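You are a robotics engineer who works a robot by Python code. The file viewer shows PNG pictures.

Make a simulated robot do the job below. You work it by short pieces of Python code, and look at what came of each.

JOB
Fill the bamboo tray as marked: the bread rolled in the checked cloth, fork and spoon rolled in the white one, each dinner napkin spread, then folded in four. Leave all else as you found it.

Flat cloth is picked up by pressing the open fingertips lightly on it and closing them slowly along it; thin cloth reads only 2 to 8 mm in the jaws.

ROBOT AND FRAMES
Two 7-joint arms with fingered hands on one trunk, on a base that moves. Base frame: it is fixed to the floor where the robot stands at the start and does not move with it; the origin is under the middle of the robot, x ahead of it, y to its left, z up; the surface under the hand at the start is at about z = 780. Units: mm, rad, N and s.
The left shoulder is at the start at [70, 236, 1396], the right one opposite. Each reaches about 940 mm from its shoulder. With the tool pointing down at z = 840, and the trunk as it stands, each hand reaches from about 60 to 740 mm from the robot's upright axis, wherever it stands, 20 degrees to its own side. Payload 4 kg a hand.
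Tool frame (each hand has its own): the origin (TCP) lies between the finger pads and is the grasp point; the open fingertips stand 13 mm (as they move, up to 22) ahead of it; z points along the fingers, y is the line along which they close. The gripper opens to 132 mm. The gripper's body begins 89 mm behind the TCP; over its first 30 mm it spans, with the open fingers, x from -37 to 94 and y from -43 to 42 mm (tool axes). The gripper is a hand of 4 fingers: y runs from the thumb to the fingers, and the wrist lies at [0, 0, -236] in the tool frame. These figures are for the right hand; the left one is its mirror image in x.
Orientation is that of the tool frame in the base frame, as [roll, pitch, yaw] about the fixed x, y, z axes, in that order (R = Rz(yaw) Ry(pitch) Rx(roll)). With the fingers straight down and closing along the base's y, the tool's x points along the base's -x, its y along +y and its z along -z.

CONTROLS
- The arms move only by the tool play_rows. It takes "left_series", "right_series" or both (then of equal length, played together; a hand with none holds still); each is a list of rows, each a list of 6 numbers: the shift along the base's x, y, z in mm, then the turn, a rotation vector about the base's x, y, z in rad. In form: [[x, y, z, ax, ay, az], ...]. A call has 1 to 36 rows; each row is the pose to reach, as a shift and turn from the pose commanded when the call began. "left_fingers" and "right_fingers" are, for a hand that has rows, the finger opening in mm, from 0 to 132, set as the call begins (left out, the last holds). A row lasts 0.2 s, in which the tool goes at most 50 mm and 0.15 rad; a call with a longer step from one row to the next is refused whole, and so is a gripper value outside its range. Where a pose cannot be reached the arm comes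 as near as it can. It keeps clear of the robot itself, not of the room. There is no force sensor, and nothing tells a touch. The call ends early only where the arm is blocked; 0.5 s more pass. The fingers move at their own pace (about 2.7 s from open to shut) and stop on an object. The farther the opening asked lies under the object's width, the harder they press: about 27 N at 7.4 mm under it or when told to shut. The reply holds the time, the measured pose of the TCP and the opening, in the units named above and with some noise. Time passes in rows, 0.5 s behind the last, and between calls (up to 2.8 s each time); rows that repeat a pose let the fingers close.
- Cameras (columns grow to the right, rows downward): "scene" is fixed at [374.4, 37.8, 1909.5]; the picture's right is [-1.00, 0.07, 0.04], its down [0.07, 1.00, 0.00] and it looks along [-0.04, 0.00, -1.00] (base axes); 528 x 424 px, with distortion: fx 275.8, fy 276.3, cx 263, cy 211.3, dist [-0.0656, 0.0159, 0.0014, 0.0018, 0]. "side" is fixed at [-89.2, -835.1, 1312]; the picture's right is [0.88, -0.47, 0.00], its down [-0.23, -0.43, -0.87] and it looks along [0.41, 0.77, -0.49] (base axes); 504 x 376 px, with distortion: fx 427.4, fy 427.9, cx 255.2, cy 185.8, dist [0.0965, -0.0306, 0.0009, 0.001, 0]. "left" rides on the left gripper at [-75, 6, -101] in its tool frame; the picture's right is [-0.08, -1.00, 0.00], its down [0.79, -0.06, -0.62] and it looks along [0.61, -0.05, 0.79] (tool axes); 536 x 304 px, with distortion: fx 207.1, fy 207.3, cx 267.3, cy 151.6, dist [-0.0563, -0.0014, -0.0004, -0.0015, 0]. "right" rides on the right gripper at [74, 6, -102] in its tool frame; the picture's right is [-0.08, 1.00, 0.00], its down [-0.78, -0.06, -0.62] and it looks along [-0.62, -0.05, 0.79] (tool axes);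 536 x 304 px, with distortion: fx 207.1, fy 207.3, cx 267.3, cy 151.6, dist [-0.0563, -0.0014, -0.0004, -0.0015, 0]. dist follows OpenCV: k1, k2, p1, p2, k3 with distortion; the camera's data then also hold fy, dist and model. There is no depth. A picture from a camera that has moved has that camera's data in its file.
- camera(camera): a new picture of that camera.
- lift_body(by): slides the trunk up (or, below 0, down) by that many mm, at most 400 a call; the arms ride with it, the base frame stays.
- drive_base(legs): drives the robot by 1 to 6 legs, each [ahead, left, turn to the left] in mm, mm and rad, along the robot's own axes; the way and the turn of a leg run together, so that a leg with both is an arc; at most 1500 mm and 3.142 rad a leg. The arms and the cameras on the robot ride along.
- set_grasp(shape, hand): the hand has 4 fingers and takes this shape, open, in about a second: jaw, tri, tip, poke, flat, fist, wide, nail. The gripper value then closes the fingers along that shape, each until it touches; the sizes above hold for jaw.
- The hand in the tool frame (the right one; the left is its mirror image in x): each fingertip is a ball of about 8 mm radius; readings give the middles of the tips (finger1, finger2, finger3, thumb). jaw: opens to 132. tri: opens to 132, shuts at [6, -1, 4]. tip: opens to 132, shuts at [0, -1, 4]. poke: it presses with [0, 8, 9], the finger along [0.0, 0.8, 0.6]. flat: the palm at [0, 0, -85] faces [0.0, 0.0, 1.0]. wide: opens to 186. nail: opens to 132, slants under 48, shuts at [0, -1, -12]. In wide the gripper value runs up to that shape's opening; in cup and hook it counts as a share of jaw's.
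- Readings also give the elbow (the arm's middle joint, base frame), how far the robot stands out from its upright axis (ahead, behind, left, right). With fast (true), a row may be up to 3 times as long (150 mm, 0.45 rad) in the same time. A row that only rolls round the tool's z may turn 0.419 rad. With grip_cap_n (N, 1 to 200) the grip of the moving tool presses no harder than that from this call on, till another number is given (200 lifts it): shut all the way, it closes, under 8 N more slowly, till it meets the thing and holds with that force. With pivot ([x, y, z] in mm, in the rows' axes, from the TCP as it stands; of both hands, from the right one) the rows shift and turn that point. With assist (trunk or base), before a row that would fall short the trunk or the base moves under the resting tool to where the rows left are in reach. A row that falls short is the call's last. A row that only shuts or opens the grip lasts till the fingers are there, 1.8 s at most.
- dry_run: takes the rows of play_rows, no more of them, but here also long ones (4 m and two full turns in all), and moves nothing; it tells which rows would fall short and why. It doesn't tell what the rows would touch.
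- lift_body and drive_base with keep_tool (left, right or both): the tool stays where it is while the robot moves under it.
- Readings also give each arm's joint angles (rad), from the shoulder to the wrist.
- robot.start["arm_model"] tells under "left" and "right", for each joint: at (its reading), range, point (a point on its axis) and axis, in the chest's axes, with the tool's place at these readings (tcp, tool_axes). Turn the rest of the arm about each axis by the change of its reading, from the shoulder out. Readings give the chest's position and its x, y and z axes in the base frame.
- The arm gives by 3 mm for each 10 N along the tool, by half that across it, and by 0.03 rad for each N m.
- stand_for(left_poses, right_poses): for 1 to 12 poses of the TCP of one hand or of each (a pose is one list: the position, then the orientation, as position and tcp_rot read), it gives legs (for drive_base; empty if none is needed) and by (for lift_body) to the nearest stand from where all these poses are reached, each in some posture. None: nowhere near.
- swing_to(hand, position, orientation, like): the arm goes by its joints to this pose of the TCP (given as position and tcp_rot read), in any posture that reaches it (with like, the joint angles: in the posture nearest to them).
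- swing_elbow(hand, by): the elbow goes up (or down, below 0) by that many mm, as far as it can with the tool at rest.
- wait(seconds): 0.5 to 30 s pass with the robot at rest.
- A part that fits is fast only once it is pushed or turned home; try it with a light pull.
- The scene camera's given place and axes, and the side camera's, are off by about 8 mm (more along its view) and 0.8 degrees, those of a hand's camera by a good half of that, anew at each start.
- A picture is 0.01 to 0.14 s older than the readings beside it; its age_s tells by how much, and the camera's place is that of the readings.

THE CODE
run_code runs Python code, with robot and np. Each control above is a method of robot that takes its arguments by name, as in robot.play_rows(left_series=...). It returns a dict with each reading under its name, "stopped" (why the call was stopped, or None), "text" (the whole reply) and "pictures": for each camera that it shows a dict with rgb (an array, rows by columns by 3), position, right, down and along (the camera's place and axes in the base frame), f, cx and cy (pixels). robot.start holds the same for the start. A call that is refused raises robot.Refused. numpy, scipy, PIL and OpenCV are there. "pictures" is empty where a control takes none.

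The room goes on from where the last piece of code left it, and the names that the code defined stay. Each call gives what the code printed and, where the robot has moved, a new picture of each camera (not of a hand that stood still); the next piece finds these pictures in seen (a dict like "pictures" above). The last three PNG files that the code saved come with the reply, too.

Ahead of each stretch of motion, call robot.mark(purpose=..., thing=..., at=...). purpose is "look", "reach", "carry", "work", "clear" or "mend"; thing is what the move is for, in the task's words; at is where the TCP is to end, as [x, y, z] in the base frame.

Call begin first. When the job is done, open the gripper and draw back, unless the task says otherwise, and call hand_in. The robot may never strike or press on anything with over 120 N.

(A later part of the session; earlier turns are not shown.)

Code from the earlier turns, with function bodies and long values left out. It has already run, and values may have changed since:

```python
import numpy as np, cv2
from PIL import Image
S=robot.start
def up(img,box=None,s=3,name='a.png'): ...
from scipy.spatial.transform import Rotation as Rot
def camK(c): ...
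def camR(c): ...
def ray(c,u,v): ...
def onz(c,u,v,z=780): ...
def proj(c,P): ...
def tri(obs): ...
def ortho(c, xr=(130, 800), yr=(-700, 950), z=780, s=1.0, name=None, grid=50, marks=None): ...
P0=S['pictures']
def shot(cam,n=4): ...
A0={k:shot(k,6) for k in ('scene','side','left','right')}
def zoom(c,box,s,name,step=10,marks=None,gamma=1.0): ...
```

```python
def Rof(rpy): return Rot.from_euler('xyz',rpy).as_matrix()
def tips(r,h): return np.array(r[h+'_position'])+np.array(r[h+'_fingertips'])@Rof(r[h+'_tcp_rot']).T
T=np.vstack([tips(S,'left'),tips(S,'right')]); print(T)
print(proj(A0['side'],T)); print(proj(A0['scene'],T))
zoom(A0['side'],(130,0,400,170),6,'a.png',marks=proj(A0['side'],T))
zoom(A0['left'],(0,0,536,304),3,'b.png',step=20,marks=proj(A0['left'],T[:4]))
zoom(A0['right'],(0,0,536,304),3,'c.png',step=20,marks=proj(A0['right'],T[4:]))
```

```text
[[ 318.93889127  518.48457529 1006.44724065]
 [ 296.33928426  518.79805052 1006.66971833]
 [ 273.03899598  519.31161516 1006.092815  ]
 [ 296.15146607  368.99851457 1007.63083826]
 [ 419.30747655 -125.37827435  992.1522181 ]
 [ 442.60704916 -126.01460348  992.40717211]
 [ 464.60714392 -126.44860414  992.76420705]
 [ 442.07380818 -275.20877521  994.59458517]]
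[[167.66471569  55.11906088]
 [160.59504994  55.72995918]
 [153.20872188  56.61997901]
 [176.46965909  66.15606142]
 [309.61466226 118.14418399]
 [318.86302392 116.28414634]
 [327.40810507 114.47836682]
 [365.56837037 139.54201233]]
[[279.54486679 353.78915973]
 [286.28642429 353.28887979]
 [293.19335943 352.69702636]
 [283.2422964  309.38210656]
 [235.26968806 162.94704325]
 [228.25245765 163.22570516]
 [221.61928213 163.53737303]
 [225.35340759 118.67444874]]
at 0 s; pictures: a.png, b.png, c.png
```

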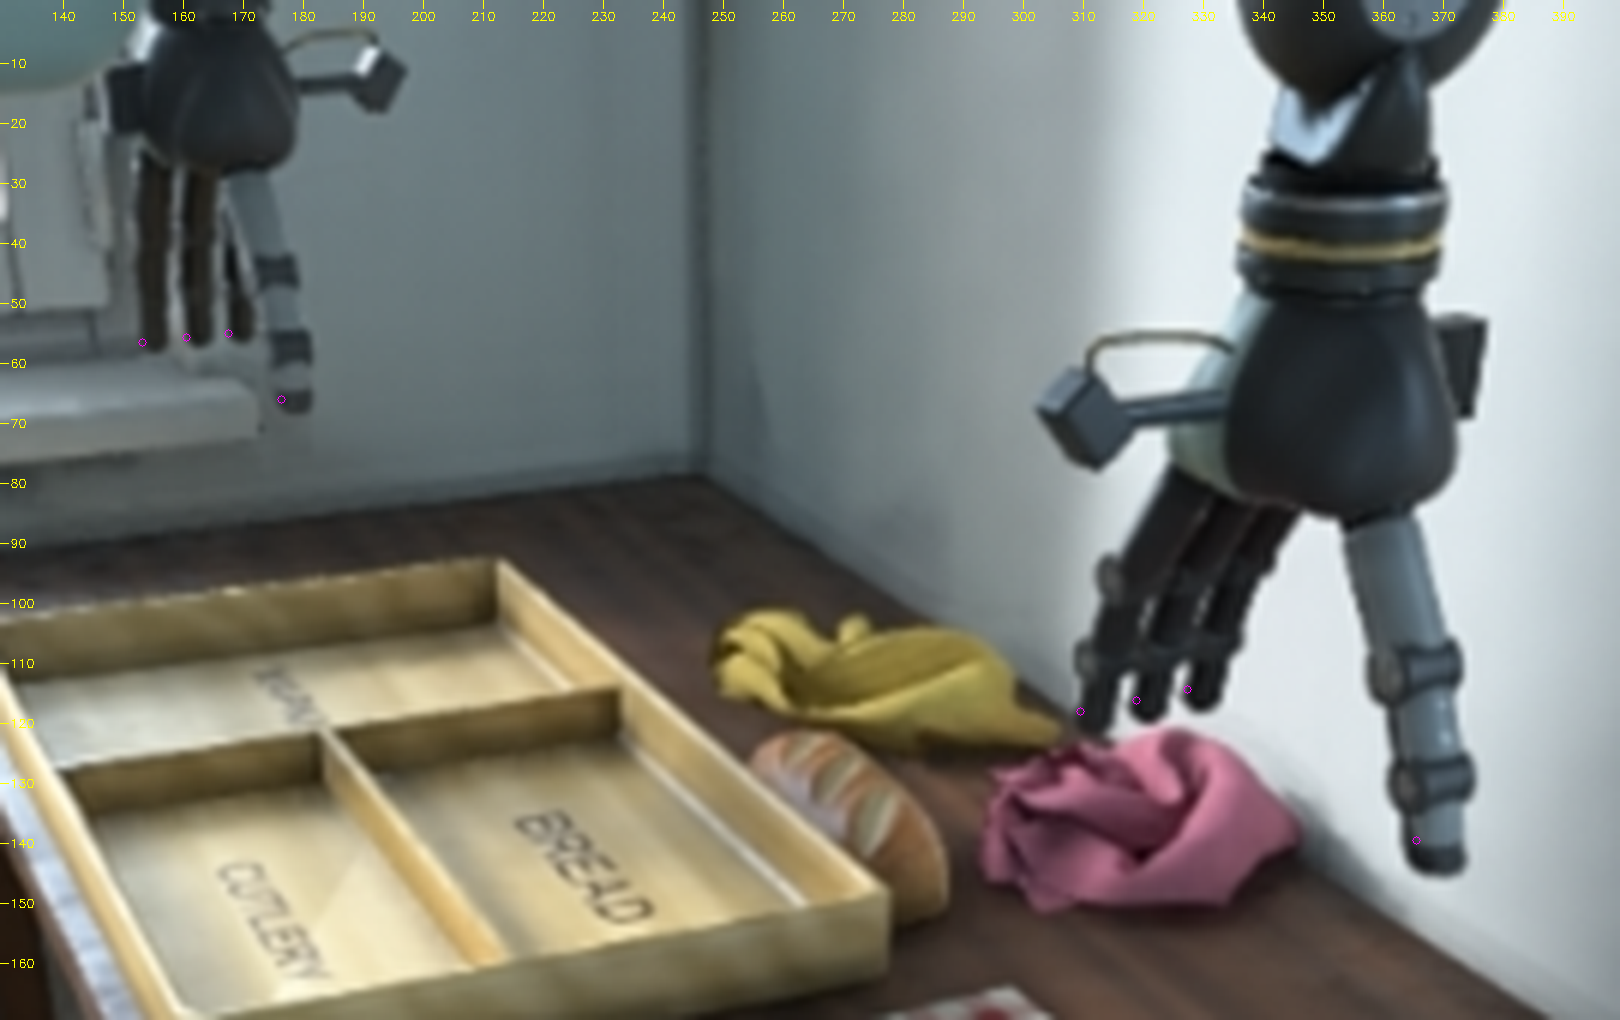

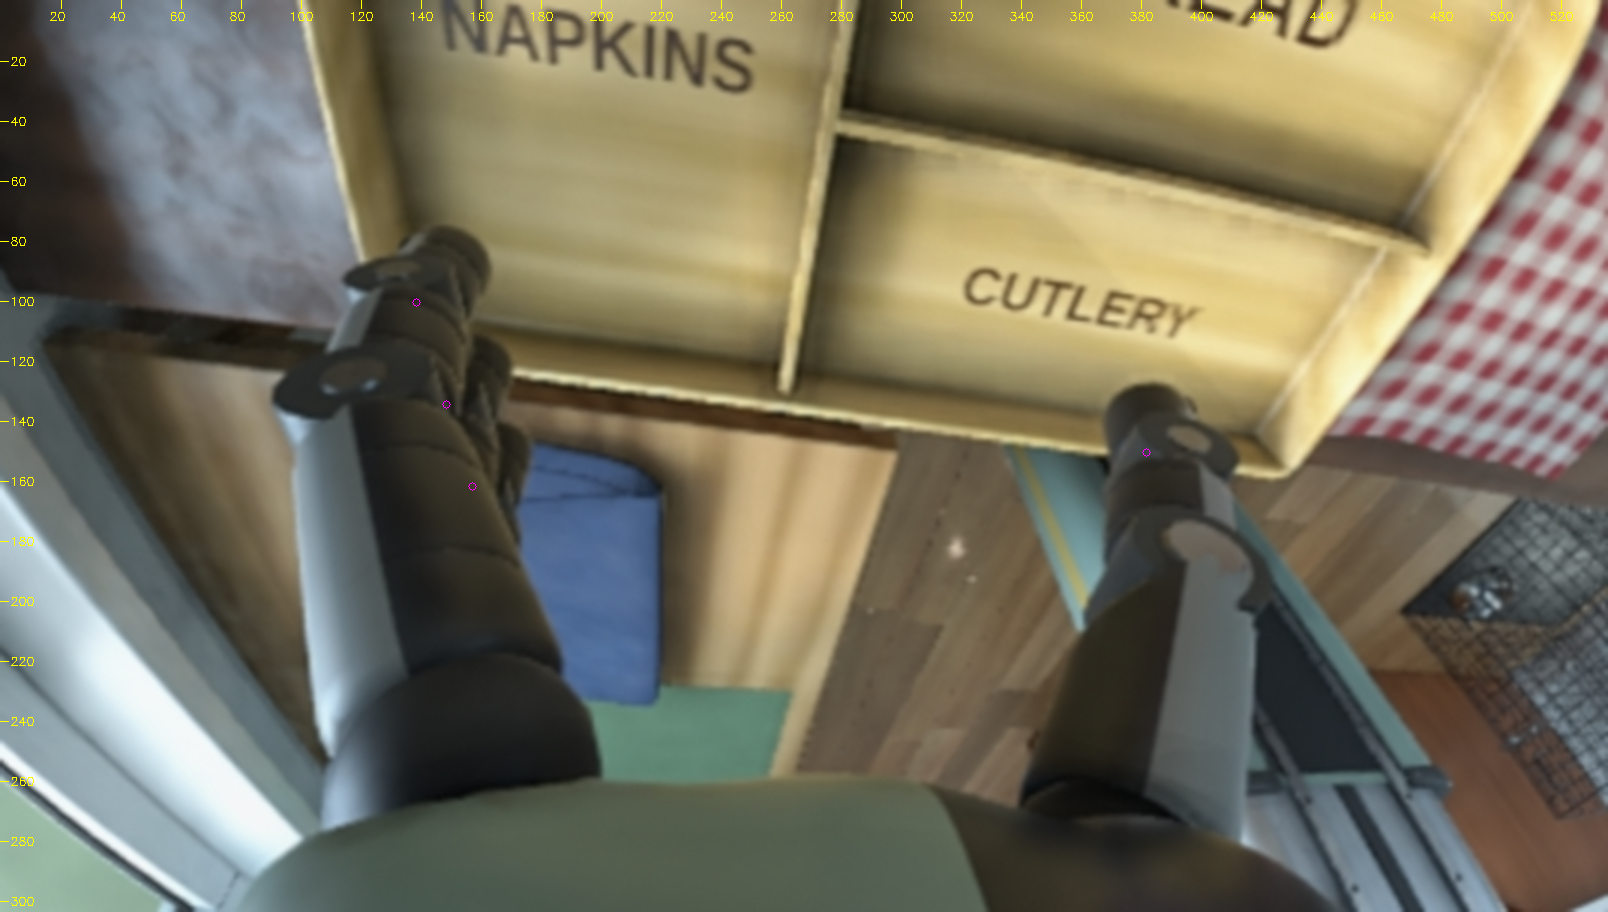

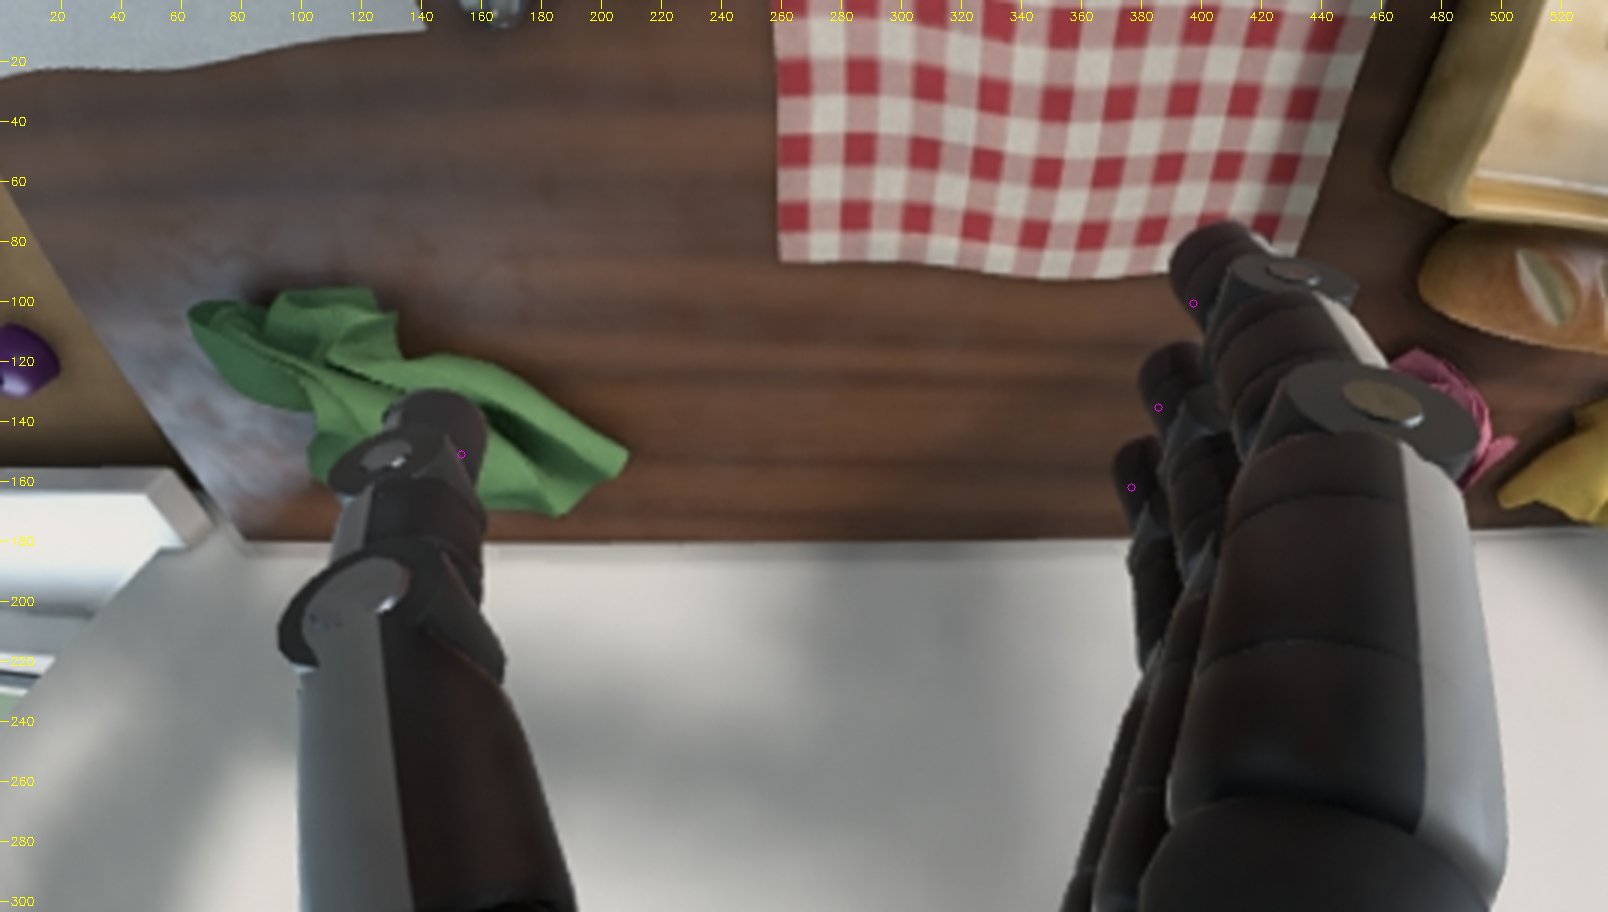

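```python
from scipy.optimize import least_squares
CAL={k:np.zeros(6) for k in ('scene','side','left','right')}
def fix(c,name,p=None):
    p=CAL[name] if p is None else p
    R=camR(c); U,_,Vt=np.linalg.svd(R); R=U@Vt
    d=dict(c); d['position']=np.array(c['position'])+R.T@p[:3]
    R2=Rot.from_rotvec(p[3:]).as_matrix().T@R
    d['right'],d['down'],d['along']=R2
    return d
OBS=[]   # (camname, rawcam, pointname or xyz, u, v, sigma)
PTS={}   # name -> [init xyz, plane or None]
def ob(name,c,pt,u,v,sg=0.7): OBS.append((name,{k:c[k] for k in c if k!='rgb'},pt,u,v,sg))
def addpt(n,plane,lst):
    for name,c,u,v in lst: ob(name,c,n,u,v)
    name,c,u,v=lst[0]; PTS[n]=[onz(c,u,v,780 if plane!='free' else 820),plane]
sc,sd,lf,rt=[A0[k] for k in ('scene','side','left','right')]
addpt('cFL','cloth',[('scene',sc,218.8,214.4),('side',sd,298.3,163.8)])
addpt('cNL','cloth',[('scene',sc,307.2,217.9),('side',sd,167.8,188.2),('left',lf,442,144.5)])
addpt('cNR','cloth',[('scene',sc,308.6,151.5),('side',sd,199.7,252.2)])
addpt('cFR','cloth',[('side',sd,355.7,213.8),('right',rt,259.5,86.8)])
addpt('wFL','cloth',[('scene',sc,247.1,112.5),('side',sd,355.8,266.2),('right',rt,141.8,9.5)])
addpt('wNL','cloth',[('scene',sc,307.8,115.8),('side',sd,229.2,302.8)])
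addpt('tFR','table',[('scene',sc,172.8,48.9),('right',rt,81.8,179.8)])
addpt('T','free',[('scene',sc,272.4,305.6),('side',sd,184,121.3),('left',lf,277.3,40.5)])
addpt('T2','free',[('scene',sc,307.5,305.7),('side',sd,139.5,127.8),('left',lf,261.3,130)])
addpt('gtip','free',[('scene',sc,191.3,123.3),('right',rt,209.3,150.5)])
addpt('ptip','free',[('scene',sc,176.3,276),('side',sd,307,122.5),('right',rt,499,165)])
for i,(u,v) in enumerate([(148.5,88.8),(157.8,123.5),(165.5,151.5),(382.2,141.2)]): ob('left',lf,T[i],u,v,1.5)
for i,(u,v) in enumerate([(404.5,88.5),(391.8,126.2),(381.8,156.2),(146.2,143.5)]): ob('right',rt,T[4+i],u,v,1.5)
for i,(u,v) in enumerate([(169.5,54.2),(162.3,55),(154.8,55.7),(178.6,65.6),(311.7,118.7),(320.7,116.5),(329.8,114.5),(368.6,140.7)]): ob('side',sd,T[i],u,v,0.7)
for i,(u,v) in [(3,(281.5,304.5)),(4,(236.6,160.5)),(5,(229.5,160.7)),(6,(222.5,160.8))]: ob('scene',sc,T[i],u,v,1.2)
ZT=780.
def BA(verbose=True):
    global ZT
    names=list(PTS); cams=list(CAL)
    x0=np.concatenate([np.concatenate([CAL[k] for k in cams]),[ZT]]+[PTS[n][0] for n in names])
    def res(x,rep=False):
        out=[]
        for i,k in enumerate(cams):
            sg=np.array([5,5,10,.009,.009,.009]) if k in('scene','side') else np.array([3,3,6,.005,.005,.005])
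            out+=list(x[6*i:6*i+6]/sg)
        zt=x[24]; out.append((zt-ZPRIOR[0])/ZPRIOR[1])
        P={n:x[25+3*i:28+3*i] for i,n in enumerate(names)}
        for n in names:
            if PTS[n][1]=='cloth': out.append((P[n][2]-zt-1.5)/0.7)
            if PTS[n][1]=='table': out.append((P[n][2]-zt)/0.5)
        for name,c,pt,u,v,sg in OBS:
            i=cams.index(name); e=proj(fix(c,name,x[6*i:6*i+6]),P[pt] if isinstance(pt,str) else pt)[0]-[u,v]
            out+=list(e/sg)
            if rep and np.abs(e).max()>1.2*sg: print(name,pt if isinstance(pt,str) else np.round(pt),np.round(e,1))
        return np.array(out)
    r=least_squares(res,x0,loss='soft_l1',f_scale=2,x_scale='jac'); x=r.x
    for i,k in enumerate(cams): CAL[k]=x[6*i:6*i+6]
    ZT=x[24]
    for i,n in enumerate(names): PTS[n][0]=x[25+3*i:28+3*i]
    if verbose:
        res(x,True); print('ZT',ZT)
        for k in cams: print(k,np.round(CAL[k][:3],1),np.round(np.degrees(CAL[k][3:]),2))
ZPRIOR=[780,5]
BA()
for n in PTS: print(n,np.round(PTS[n][0],1))
np.set_printoptions(precision=1,suppress=True,linewidth=160)
F0={k:fix(A0[k],k) for k in A0}
ortho(F0['scene'],xr=(80,800),z=ZT,name='a.png');ortho(F0['side'],xr=(80,800),z=ZT,name='b.png')
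```

```text
scene cNL [-0.5 -1.6]
side cNL [0.9 0.7]
left cNL [-1.8  0.1]
scene T2 [-0.2  1. ]
side T2 [-1.4 -0.2]
right ptip [-0.2  0.9]
left [ 296.  369. 1008.] [ 2. -1.]
ZT 784.0430853136718
scene [ -0.4   1.  -10.2] [-0.5  -0.03 -0.86]
side [ 2.9 -4.9  7.3] [-0.2  -0.4  -0.17]
left [-0.3  7.  -3.6] [ 0.1  -1.13 -0.1 ]
right [0.8 3.8 6.8] [-0.41 -0.21  0.16]
cFL [513.4  55.1 785.5]
cNL [153.1  84.2 786.2]
cNR [ 130.4 -184.2  785.5]
cFR [ 491.4 -216.6  785.5]
wFL [ 375.2 -357.1  785.3]
wNL [ 125.5 -334.2  785.5]
tFR [ 669.7 -644.6  784. ]
T [317.8 438.2 813.2]
T2 [175.4 451.9 812.6]
gtip [ 606.2 -324.4  788.1]
ptip [701.1 298.7 787. ]
at 0 s; pictures: a.png, b.png
```

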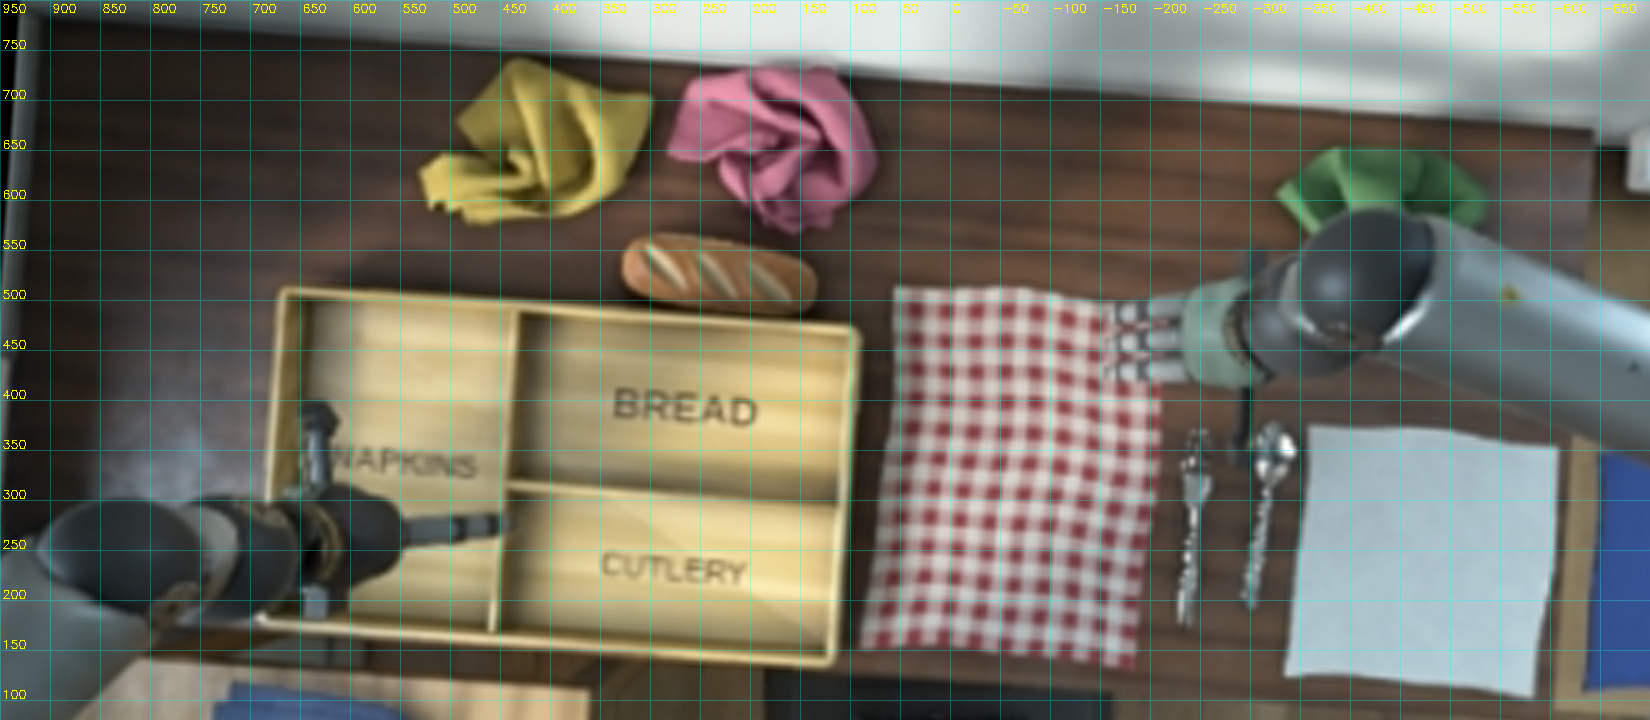

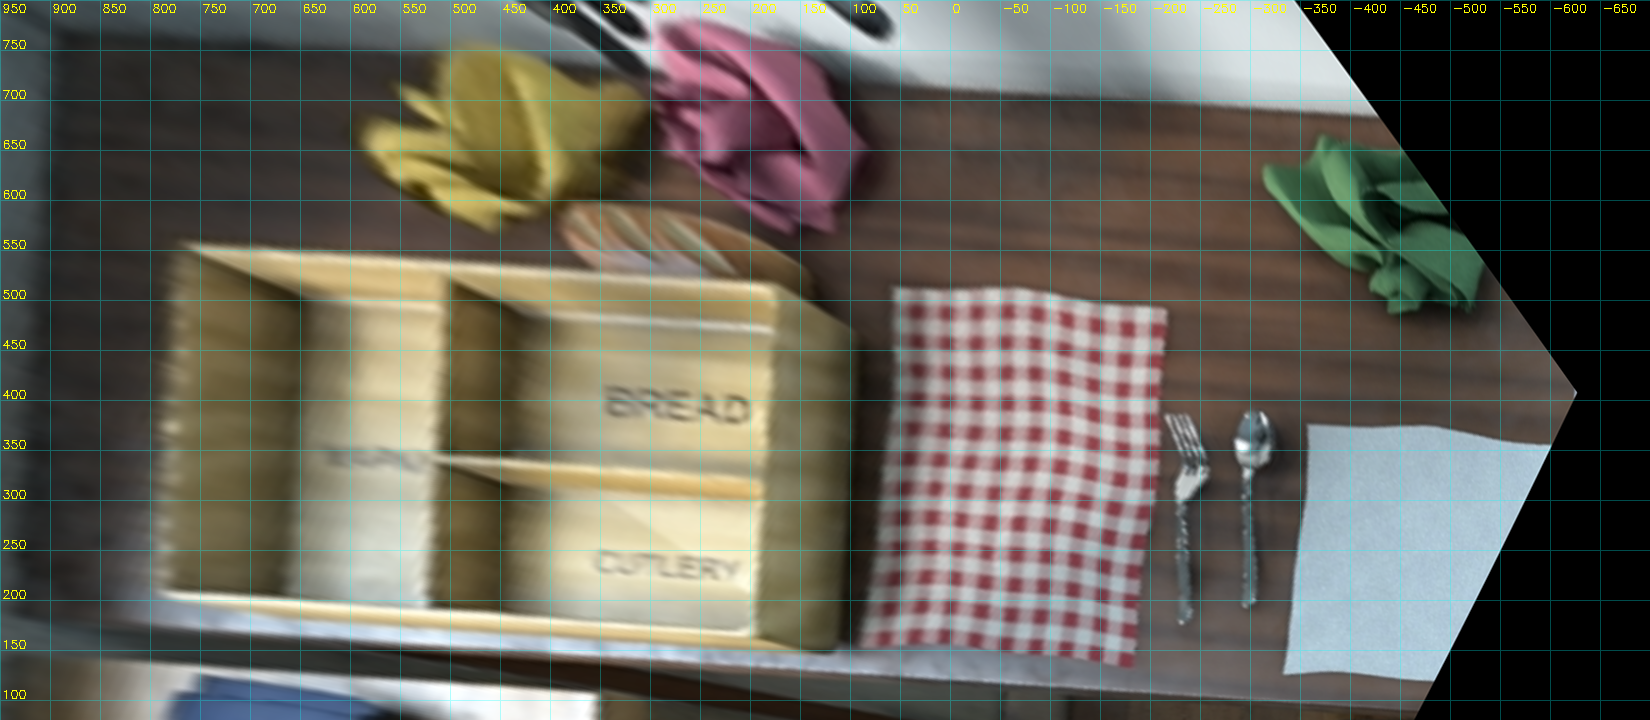

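```python
sc,sd,lf,rt=[F0[k] for k in ('scene','side','left','right')]
print(tri([(sc,219.8,245.2),(sd,275.3,135.3),(rt,514.5,95.5)]))
print(tri([(sc,218.8,257.8),(sd,267.8,129.2)]))
print(tri([(sc,217.8,270.5),(sd,262,125.3)]))
# tray rim corners
print('rim FR',tri([(sc,230,223.5),(sd,276.5,147.5),(rt,486,70)]))
print('rim NR',tri([(sc,310.7,224.7),(sd,160.5,169.3),(lf,429,157)]))
print('rim FL',tri([(sc,229,360),(sd,213,92.8)]))
print('rim NL',tri([(sc,308.3,359.5),(sd,124.3,104)]))
ortho(sc,xr=(400,760),yr=(50,400),z=812,s=3,name='a.png',grid=25)
ortho(sc,xr=(100,560),yr=(50,700),z=826,s=2,name='b.png',grid=25)
AM=S['arm_model']
def fk(h,q,chest=None):
    m=AM[h]; R=np.eye(3); t=np.zeros(3); pts=[]; axs=[]
    for i in range(7):
        a=np.array(m['axis'][i]); a=a/np.linalg.norm(a); p=np.array(m['point'][i])
        pts.append(R@p+t); axs.append(R@a)
        Ri=Rot.from_rotvec(a*(q[i]-m['at'][i])).as_matrix()
        t=t+R@(p-Ri@p); R=R@Ri
    c=np.array([3,0.5,1395.6]) if chest is None else np.array(chest)
    return R@np.array(m['tcp'])+t+c, R@np.array(m['tool_axes']).T, np.array(pts)+c, np.array(axs)
print(fk('left',S['left_joint angles'])[:3]); print(fk('right',S['right_joint angles'])[:3])
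import inspect
print([m for m in dir(robot) if not m.startswith('_')])
```

```text
(array([511.7, 177.5, 823.1]), [1.5638442145620468, 2.370291349038055, 1.408474849835754])
(array([516.7, 228.3, 824.4]), [3.815334344043173, 3.8153343440431806])
(array([524.7, 280.1, 817.5]), [3.8422412987412176, 3.8422412987413255])
rim FR (array([467.1,  93.9, 828.7]), [0.7622462313652942, 2.063631506336497, 1.9064327349708892])
rim NR (array([145.8, 122. , 821.2]), [4.54190942961892, 3.7564445137893814, 4.898171757036859])
rim FL (array([507.2, 645. , 823.3]), [0.45375953843619343, 0.4537595384360679])
rim NL (array([184.1, 669. , 821.6]), [0.6110558841015599, 0.6110558841016235])
(array([ 294.5,  442.9, 1014.5]), array([[-1.,  0.,  0.],
       [ 0.,  1.,  0.],
       [-0.,  0., -1.]]), array([[  69.4,  161.6, 1396.2],
       [  69.4,  234.8, 1396.2],
       [  69.3,  334.4, 1426.8],
       [  96.5,  571.4, 1483.6],
       [ 297.6,  448.5, 1329. ],
       [ 293.7,  442.6, 1250.9],
       [ 293.9,  442.7, 1195.9]]))
(array([ 438.9, -201.3,  999.4]), array([[-1., -0.,  0.],
       [-0.,  1.,  0.],
       [-0.,  0., -1.]]), array([[  69.4, -162.9, 1395.9],
       [  69.4, -236.2, 1395.8],
       [ 142.4, -309.8, 1385.8],
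       [ 334.5, -459.3, 1356.3],
       [ 450.6, -206.2, 1313. ],
       [ 438. , -201.5, 1235.7],
       [ 438.3, -201.4, 1180.7]]))
['Refused', 'start']
at 0 s; pictures: a.png, b.png
```

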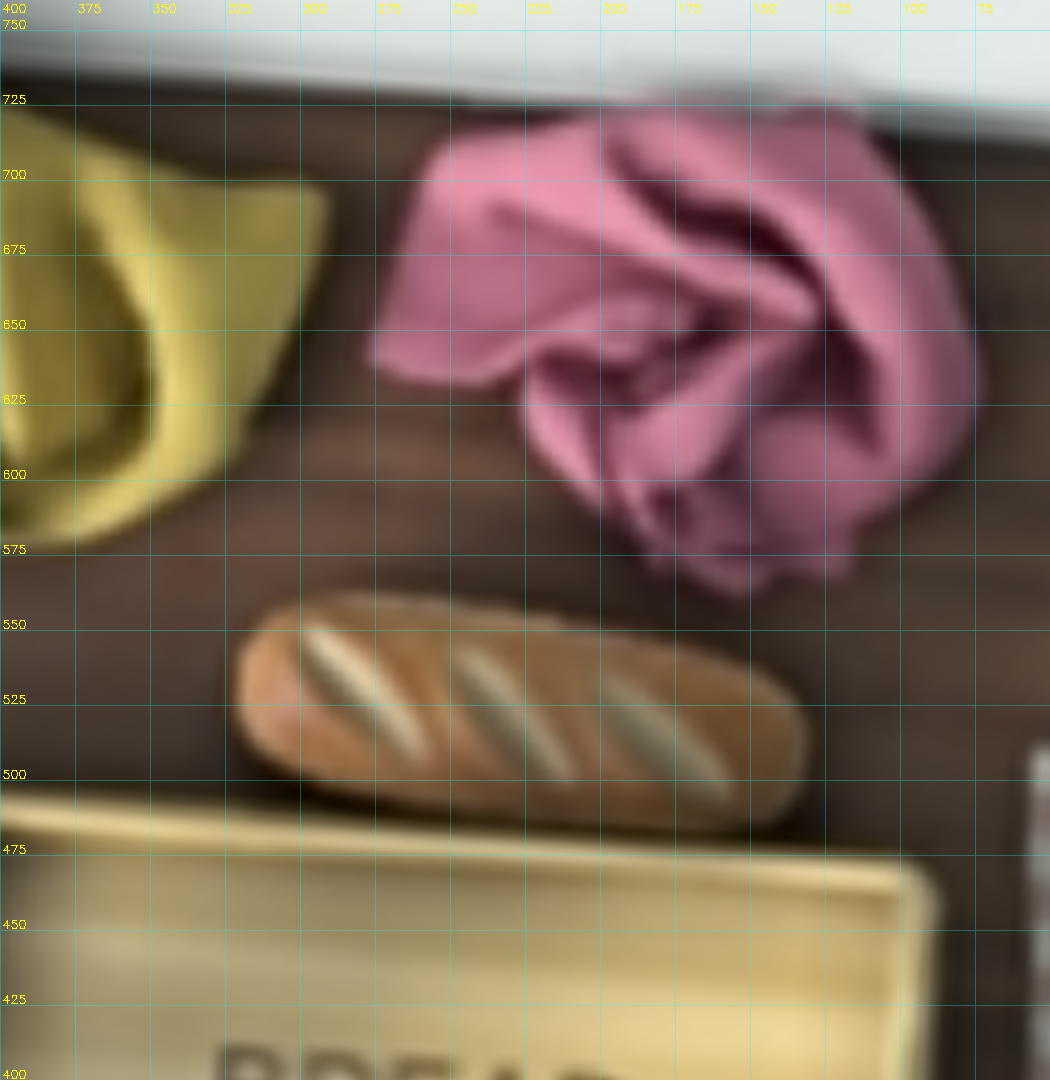

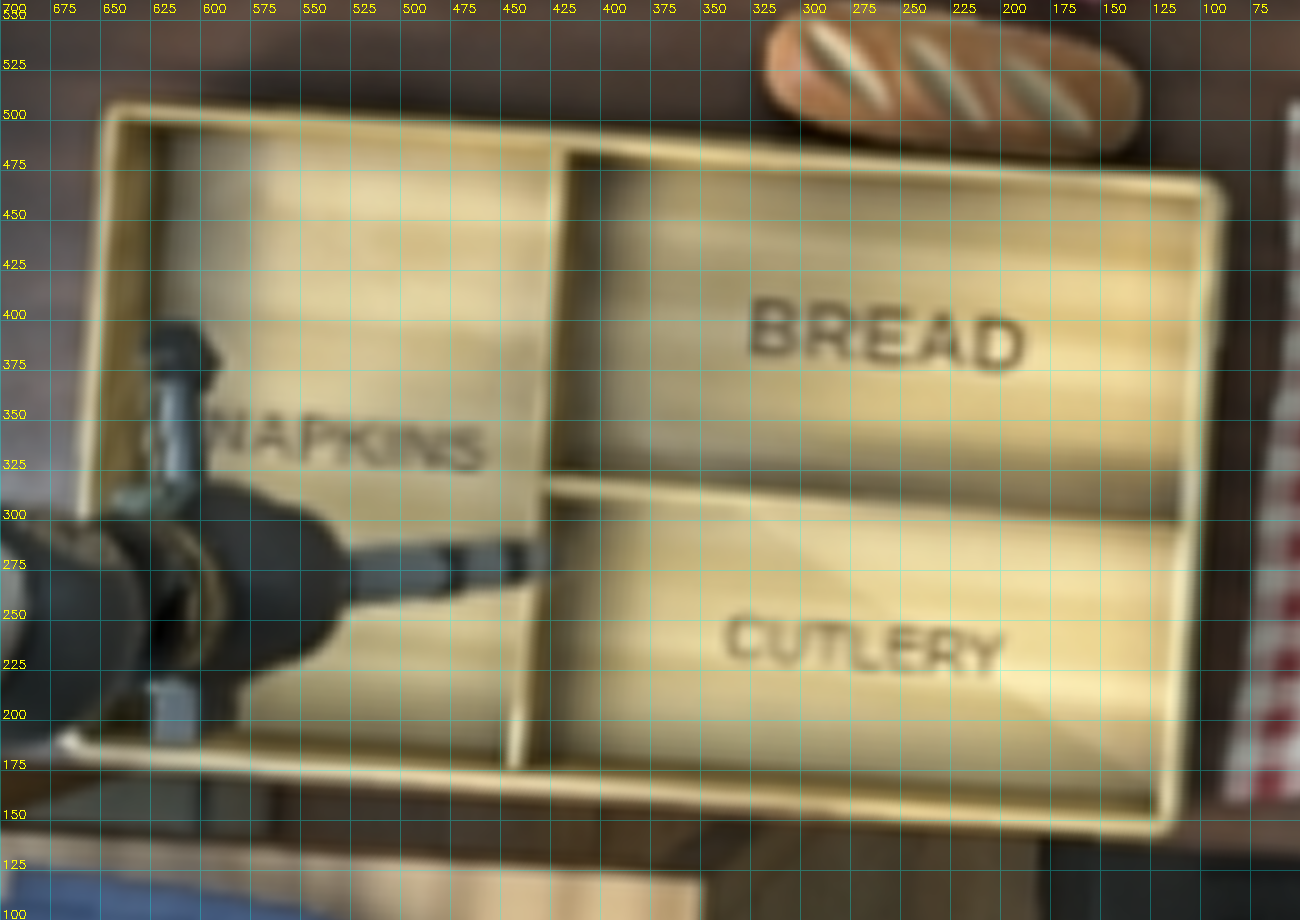

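```python
from scipy.interpolate import PchipInterpolator
D=np.radians
def Rp(p):
    # pose = [x,y,z, heading of tool y (deg), tilt about base x (deg), tilt about base y (deg)]
    a=D(p[3]); y=np.array([np.cos(a),np.sin(a),0]); z=np.array([0,0,-1.])
    return Rot.from_rotvec([D(p[4]),D(p[5]),0]).as_matrix()@np.stack([np.cross(y,z),y,z],1)
def pose_of(r,h,near=None):
    R=Rof(r[h+'_tcp_rot']); z=R[:,2]; ax=np.cross([0,0,-1.],z); s=np.linalg.norm(ax)
    t=ax/max(s,1e-9)*np.arctan2(s,-z[2]); R0=Rot.from_rotvec(-t).as_matrix()@R
    psi=np.degrees(np.arctan2(R0[1,1],R0[0,1]))
    if near is not None: psi+=360*round((near-psi)/360)
    return np.array(list(r[h+'_position'])+[psi,np.degrees(t[0]),np.degrees(t[1])])
CMD={h:pose_of(S,h) for h in ('left','right')}
LAST=S; TIPLOG=[]
def plan(way,v=40,w=0.13,ease=True,start=None):
    hs=list(way); n=len(way[hs[0]])
    W={h:np.array([(start or CMD)[h]]+[np.array(p,float) for p in way[h]]) for h in hs}
    vs=v if hasattr(v,'__len__') else [v]*n
    cost=[]
    for k in range(n):
        c=0.05
        for h in hs:
            c=max(c,np.linalg.norm(W[h][k+1,:3]-W[h][k,:3])/vs[k],np.linalg.norm(D(W[h][k+1,3:]-W[h][k,3:]))/w)
        cost.append(c)
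    s=np.concatenate([[0],np.cumsum(cost)]); f={h:PchipInterpolator(s,W[h]) for h in hs}
    N=max(1,int(np.ceil(s[-1]+(1.5 if ease else 0))))
    while True:
        sp=np.ones(N)
        if ease and N>=4: sp[0]=0.45; sp[-1]=0.35; sp[1]=0.9; sp[-2]=0.8
        t=np.cumsum(sp)/sp.sum()*s[-1]
        P={h:f[h](t) for h in hs}; ok=True
        for h in hs:
            Q=np.vstack([W[h][0],P[h]])
            for a,b in zip(Q[:-1],Q[1:]):
                if np.linalg.norm(a[:3]-b[:3])>49 or Rot.from_matrix(Rp(b)@Rp(a).T).magnitude()>0.147: ok=False
        if ok: return P
        N+=1
def rows(h,P,base=None):
    b=CMD[h] if base is None else base
    return [[float(x) for x in np.concatenate([p[:3]-b[:3],Rot.from_matrix(Rp(p)@Rp(b).T).as_rotvec()])] for p in P]
def status(r,hs=('left','right')):
    for h in hs:
        m=pose_of(r,h,CMD[h][3])
        print(h,'at',m,'err',m-CMD[h],'w',r[h+'_width'],'q',[round(x,2) for x in r[h+'_joint angles']],'elb',np.round(r[h+'_elbow']))
        print('   tips',np.array(r[h+'_fingertips']).tolist())
    if r['stopped']: print('STOPPED',r['stopped'],'\n',r['text'])
def play(P,lf=None,rf=None,quiet=False,**kw):
    global LAST
    N=len(next(iter(P.values()))); i=0
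    while i<N:
        j=min(N,i+36); a={h+'_series':rows(h,P[h][i:j]) for h in P}
        if i==0:
            if lf is not None: a['left_fingers']=float(lf)
            if rf is not None: a['right_fingers']=float(rf)
        r=robot.play_rows(**a,**kw); LAST=r
        for h in P:
            CMD[h]=np.array(P[h][j-1],float); TIPLOG.append((h,r[h+'_shape'],r[h+'_width'],np.array(r[h+'_fingertips'])))
        if r['stopped']:
            status(r,list(P)); raise RuntimeError('stopped')
        i=j
    if not quiet: status(r,list(P))
    return r
def mk(L=None,R=None):
    way={}
    if L is not None: way['left']=L
    if R is not None: way['right']=R
    return way
def go(L=None,R=None,lf=None,rf=None,v=40,w=0.13,hold=0,ease=True,quiet=False,**kw):
    P=plan(mk(L,R),v,w,ease)
    if hold: P={h:np.vstack([P[h]]+[P[h][-1:]]*hold) for h in P}
    return play(P,lf,rf,quiet,**kw)
def dry(L=None,R=None):
    way=mk(L,R); r=robot.dry_run(**{h+'_series':rows(h,[np.array(p,float) for p in way[h]]) for h in way}); print(r['text']); return r
print(CMD)
r=dry(L=[[400,330,960,130,0,0],[525,226,900,174.3,0,0],[535,226,805,174.3,0,0],[500,180,900,174.3,0,0],[295,-63,880,175,0,0],[295,-63,805,175,0,0]])
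r=dry(L=[[250,200,950,140,0,0],[180,50,850,175,0,0],[180,50,800,175,0,0],[260,45,920,175,0,0],[340,40,820,175,0,25],[480,25,800,175,0,0]],
      R=[[300,-200,950,130,0,0],[160,-150,850,175,0,0],[160,-150,800,175,0,0],[240,-155,920,175,0,0],[320,-160,820,175,0,25],[465,-180,800,175,0,0]])
```

```text
{'left': array([ 296.2,  444.7, 1011.3,   90. ,   -0. ,    0.1]), 'right': array([ 442. , -200. ,  997.8,   89.9,   -0.1,    0.1])}
every row is in reach
left fingertips at the last pose, as now bent (base frame): [[223.0, -35.0, 802.0], [221.0, -58.0, 802.0], [219.0, -81.0, 802.0], [370.0, -71.0, 803.0]]
every row is in reach
left fingertips at the last pose, as now bent (base frame): [[408.0, 53.0, 797.0], [406.0, 30.0, 797.0], [404.0, 7.0, 797.0], [555.0, 17.0, 798.0]]
right fingertips at the last pose, as now bent (base frame): [[387.0, -198.0, 795.0], [389.0, -175.0, 795.0], [391.0, -152.0, 795.0], [538.0, -187.0, 795.0]]
at 0 s; pictures: scene, side
```

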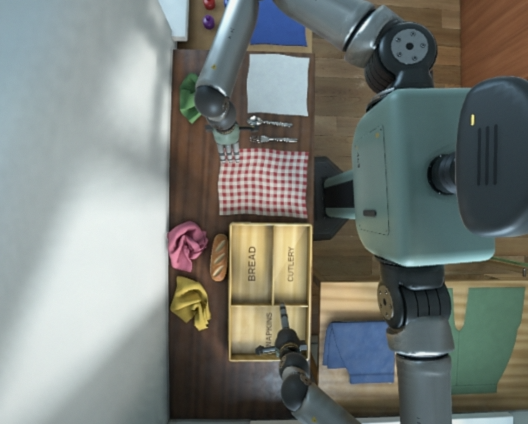

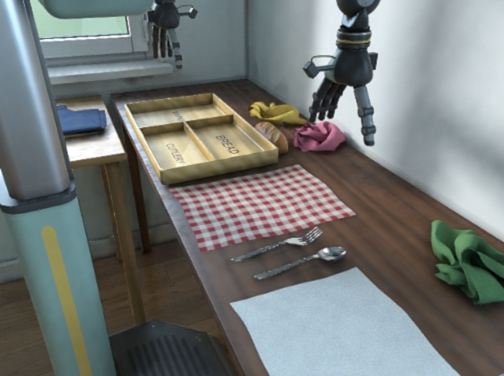

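```python
robot.mark(purpose='reach',thing='bread',at=[545,228,885])
r=go(L=[[470,290,950,150,0,0],[545,228,885,174.3,0,0]],lf=90)
def F(cam,n=3): 
    c=shot(cam,n); RAW[cam]=c; return fix(c,cam)
RAW={}
lf=F('left'); sd=F('side')
zoom(lf,(0,0,536,304),3,'a.png',step=20,marks=proj(lf,tips(r,'left')))
zoom(sd,(200,20,380,170),7,'b.png',marks=proj(sd,tips(r,'left')))
ortho(lf,xr=(400,700),yr=(0,350),z=815,s=3,name='c.png',grid=25,marks=tips(r,'left'))
```

```text
left at [546.8 229.7 885.1 174.3   0.2   0. ] err [ 1.8  1.7  0.1 -0.   0.2  0. ] w 89.8 q [1.27, 0.62, -1.72, 1.42, -1.21, -0.19, -0.9] elb [ 354.  413. 1304.]
   tips [[-23.4, 52.8, 4.4], [0.1, 53.4, 5.2], [23.3, 53.5, 4.5], [-0.3, -53.8, 4.8]]
Traceback (most recent call last):
  File "code8", line 10, in <module>
    ortho(lf,xr=(400,700),yr=(0,350),z=815,s=3,name='c.png',grid=25,marks=tips(r,'left'))
    ~~~~~^^^^^^^^^^^^^^^^^^^^^^^^^^^^^^^^^^^^^^^^^^^^^^^^^^^^^^^^^^^^^^^^^^^^^^^^^^^^^^^^
  File "code2", line 42, in ortho
    if marks:
       ^^^^^
ValueError: The truth value of an array with more than one element is ambiguous. Use a.any() or a.all()
at 4 s; pictures: scene, left, side, a.png, b.png
```

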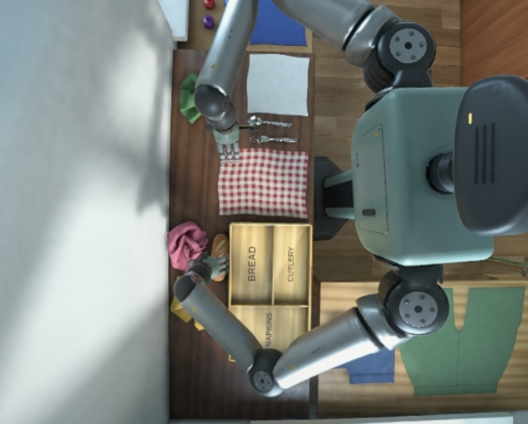

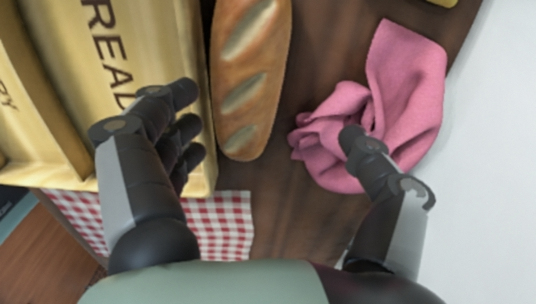

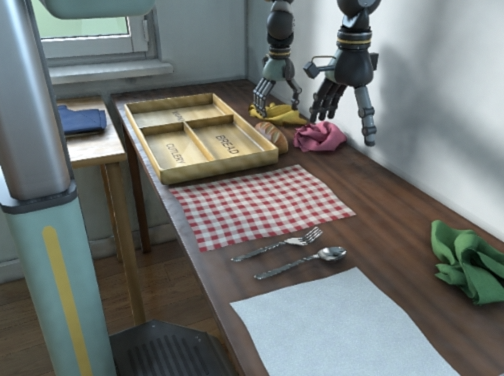

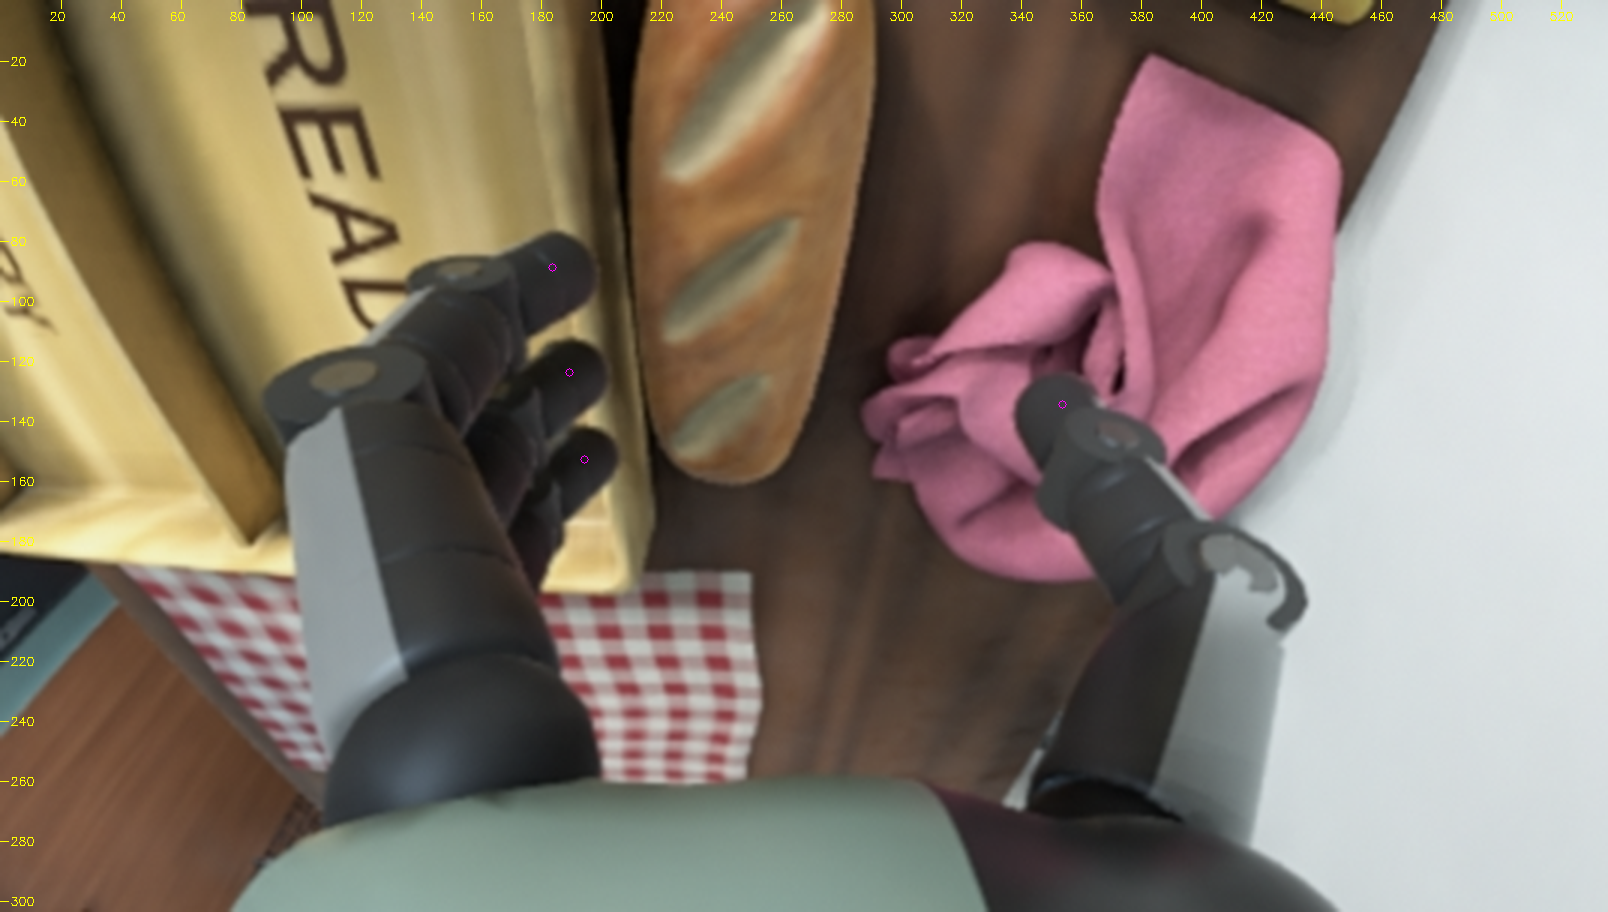

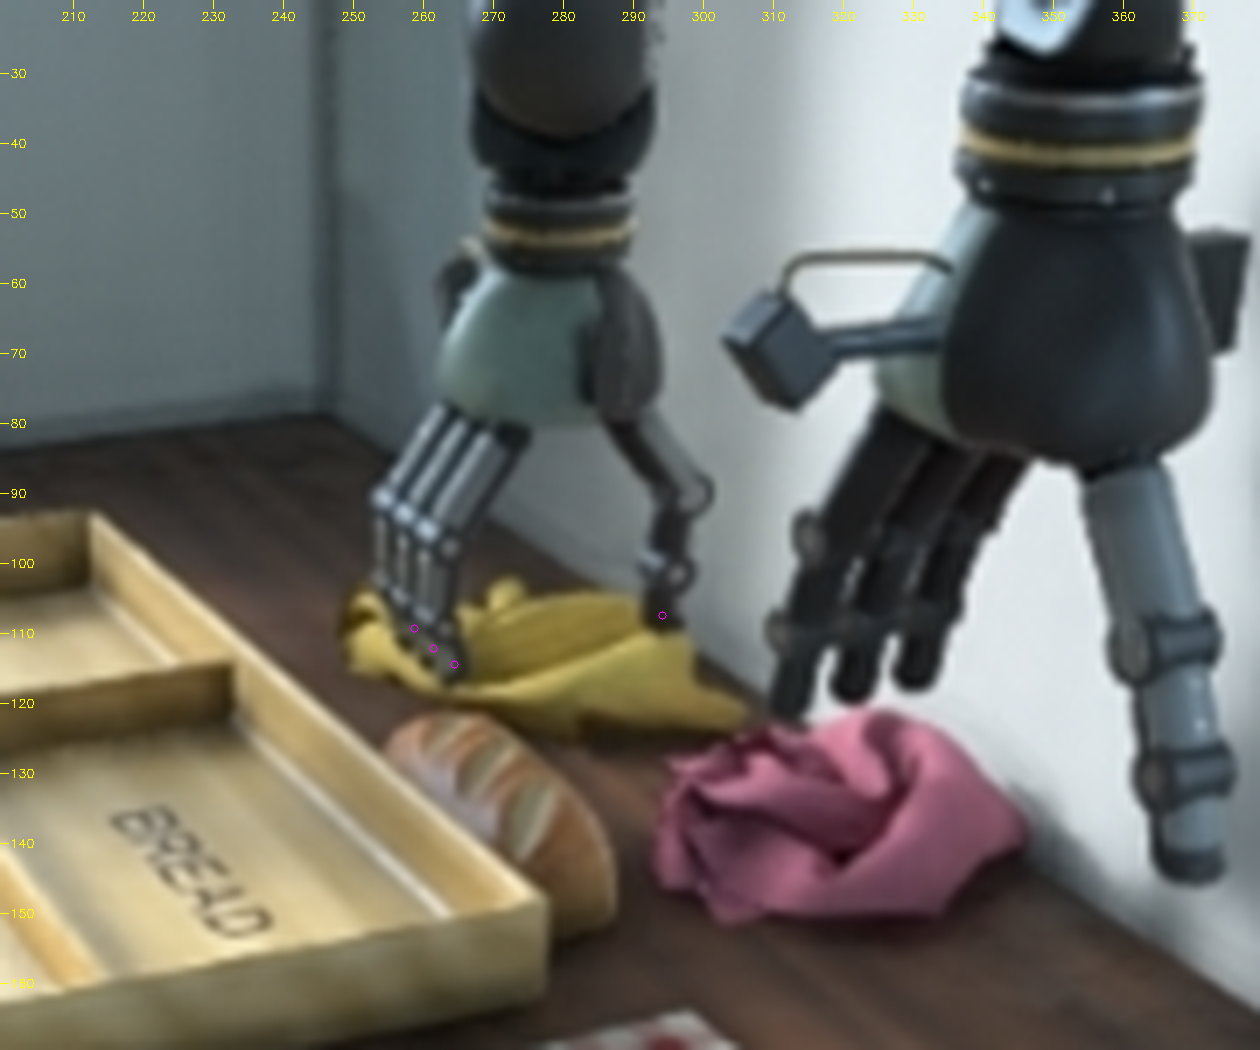

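```python
def totool(r,h,P): return (np.array(P)-np.array(r[h+'_position']))@Rof(r[h+'_tcp_rot'])
def ontoolx(c,r,h,u,v,x):
    o=totool(r,h,c['position']); d=ray(c,u,v)@Rof(r[h+'_tcp_rot']); return o+d*(x-o[0])/d[0]
print('f1 dist joint',ontoolx(lf,r,'left',153,89.5,-33),'mid',ontoolx(lf,r,'left',114,124.5,-34))
print('th dist joint',ontoolx(lf,r,'left',372,144,-10),'mid',ontoolx(lf,r,'left',412,188,-11))
sc,sd0,rt=F0['scene'],F0['side'],F0['right']
print('cut1',tri([(lf,240,138),(sd0,275.3,135.3),(rt,514.5,95.5)]))
print('cut2',tri([(lf,243,93),(sd0,267.8,129.2),(sc,218.8,257.8)]))
print('cut3',tri([(lf,247,28),(sd0,262,125.3),(sc,217.8,270.5)]))
print('rim',tri([(lf,209,195),(sd0,276.5,147.5),(rt,486,70)]))
print('cFL',onz(lf,249.5,190,ZT+1.5),PTS['cFL'][0])
ortho(lf,xr=(400,750),yr=(0,350),z=806,s=3,name='a.png',grid=25,marks=list(tips(r,'left')))
ortho(lf,xr=(400,750),yr=(0,350),z=826,s=3,name='b.png',grid=25,marks=list(tips(r,'left')))
```

```text
f1 dist joint [-33.   56.3 -21.4] mid [-34.   54.6 -53.2]
th dist joint [-10.  -52.9 -19.4] mid [-11.  -57.7 -51.6]
cut1 (array([513.2, 182.4, 820.1]), [0.26496950892026233, 2.052404997114851, 2.008354165934523])
cut2 (array([518.9, 230.2, 822. ]), [2.723345346188921, 4.973496574965716, 3.5756499441930205])
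cut3 (array([526.4, 280.7, 816.4]), [2.571514920452814, 5.094526067223231, 2.7893587955635955])
rim (array([468.1,  99.9, 825.1]), [2.868428059470242, 0.39280159325662756, 2.638681628084313])
cFL [510.2  65.2 785.5] [513.4  55.1 785.5]
at 4 s; pictures: a.png, b.png
```

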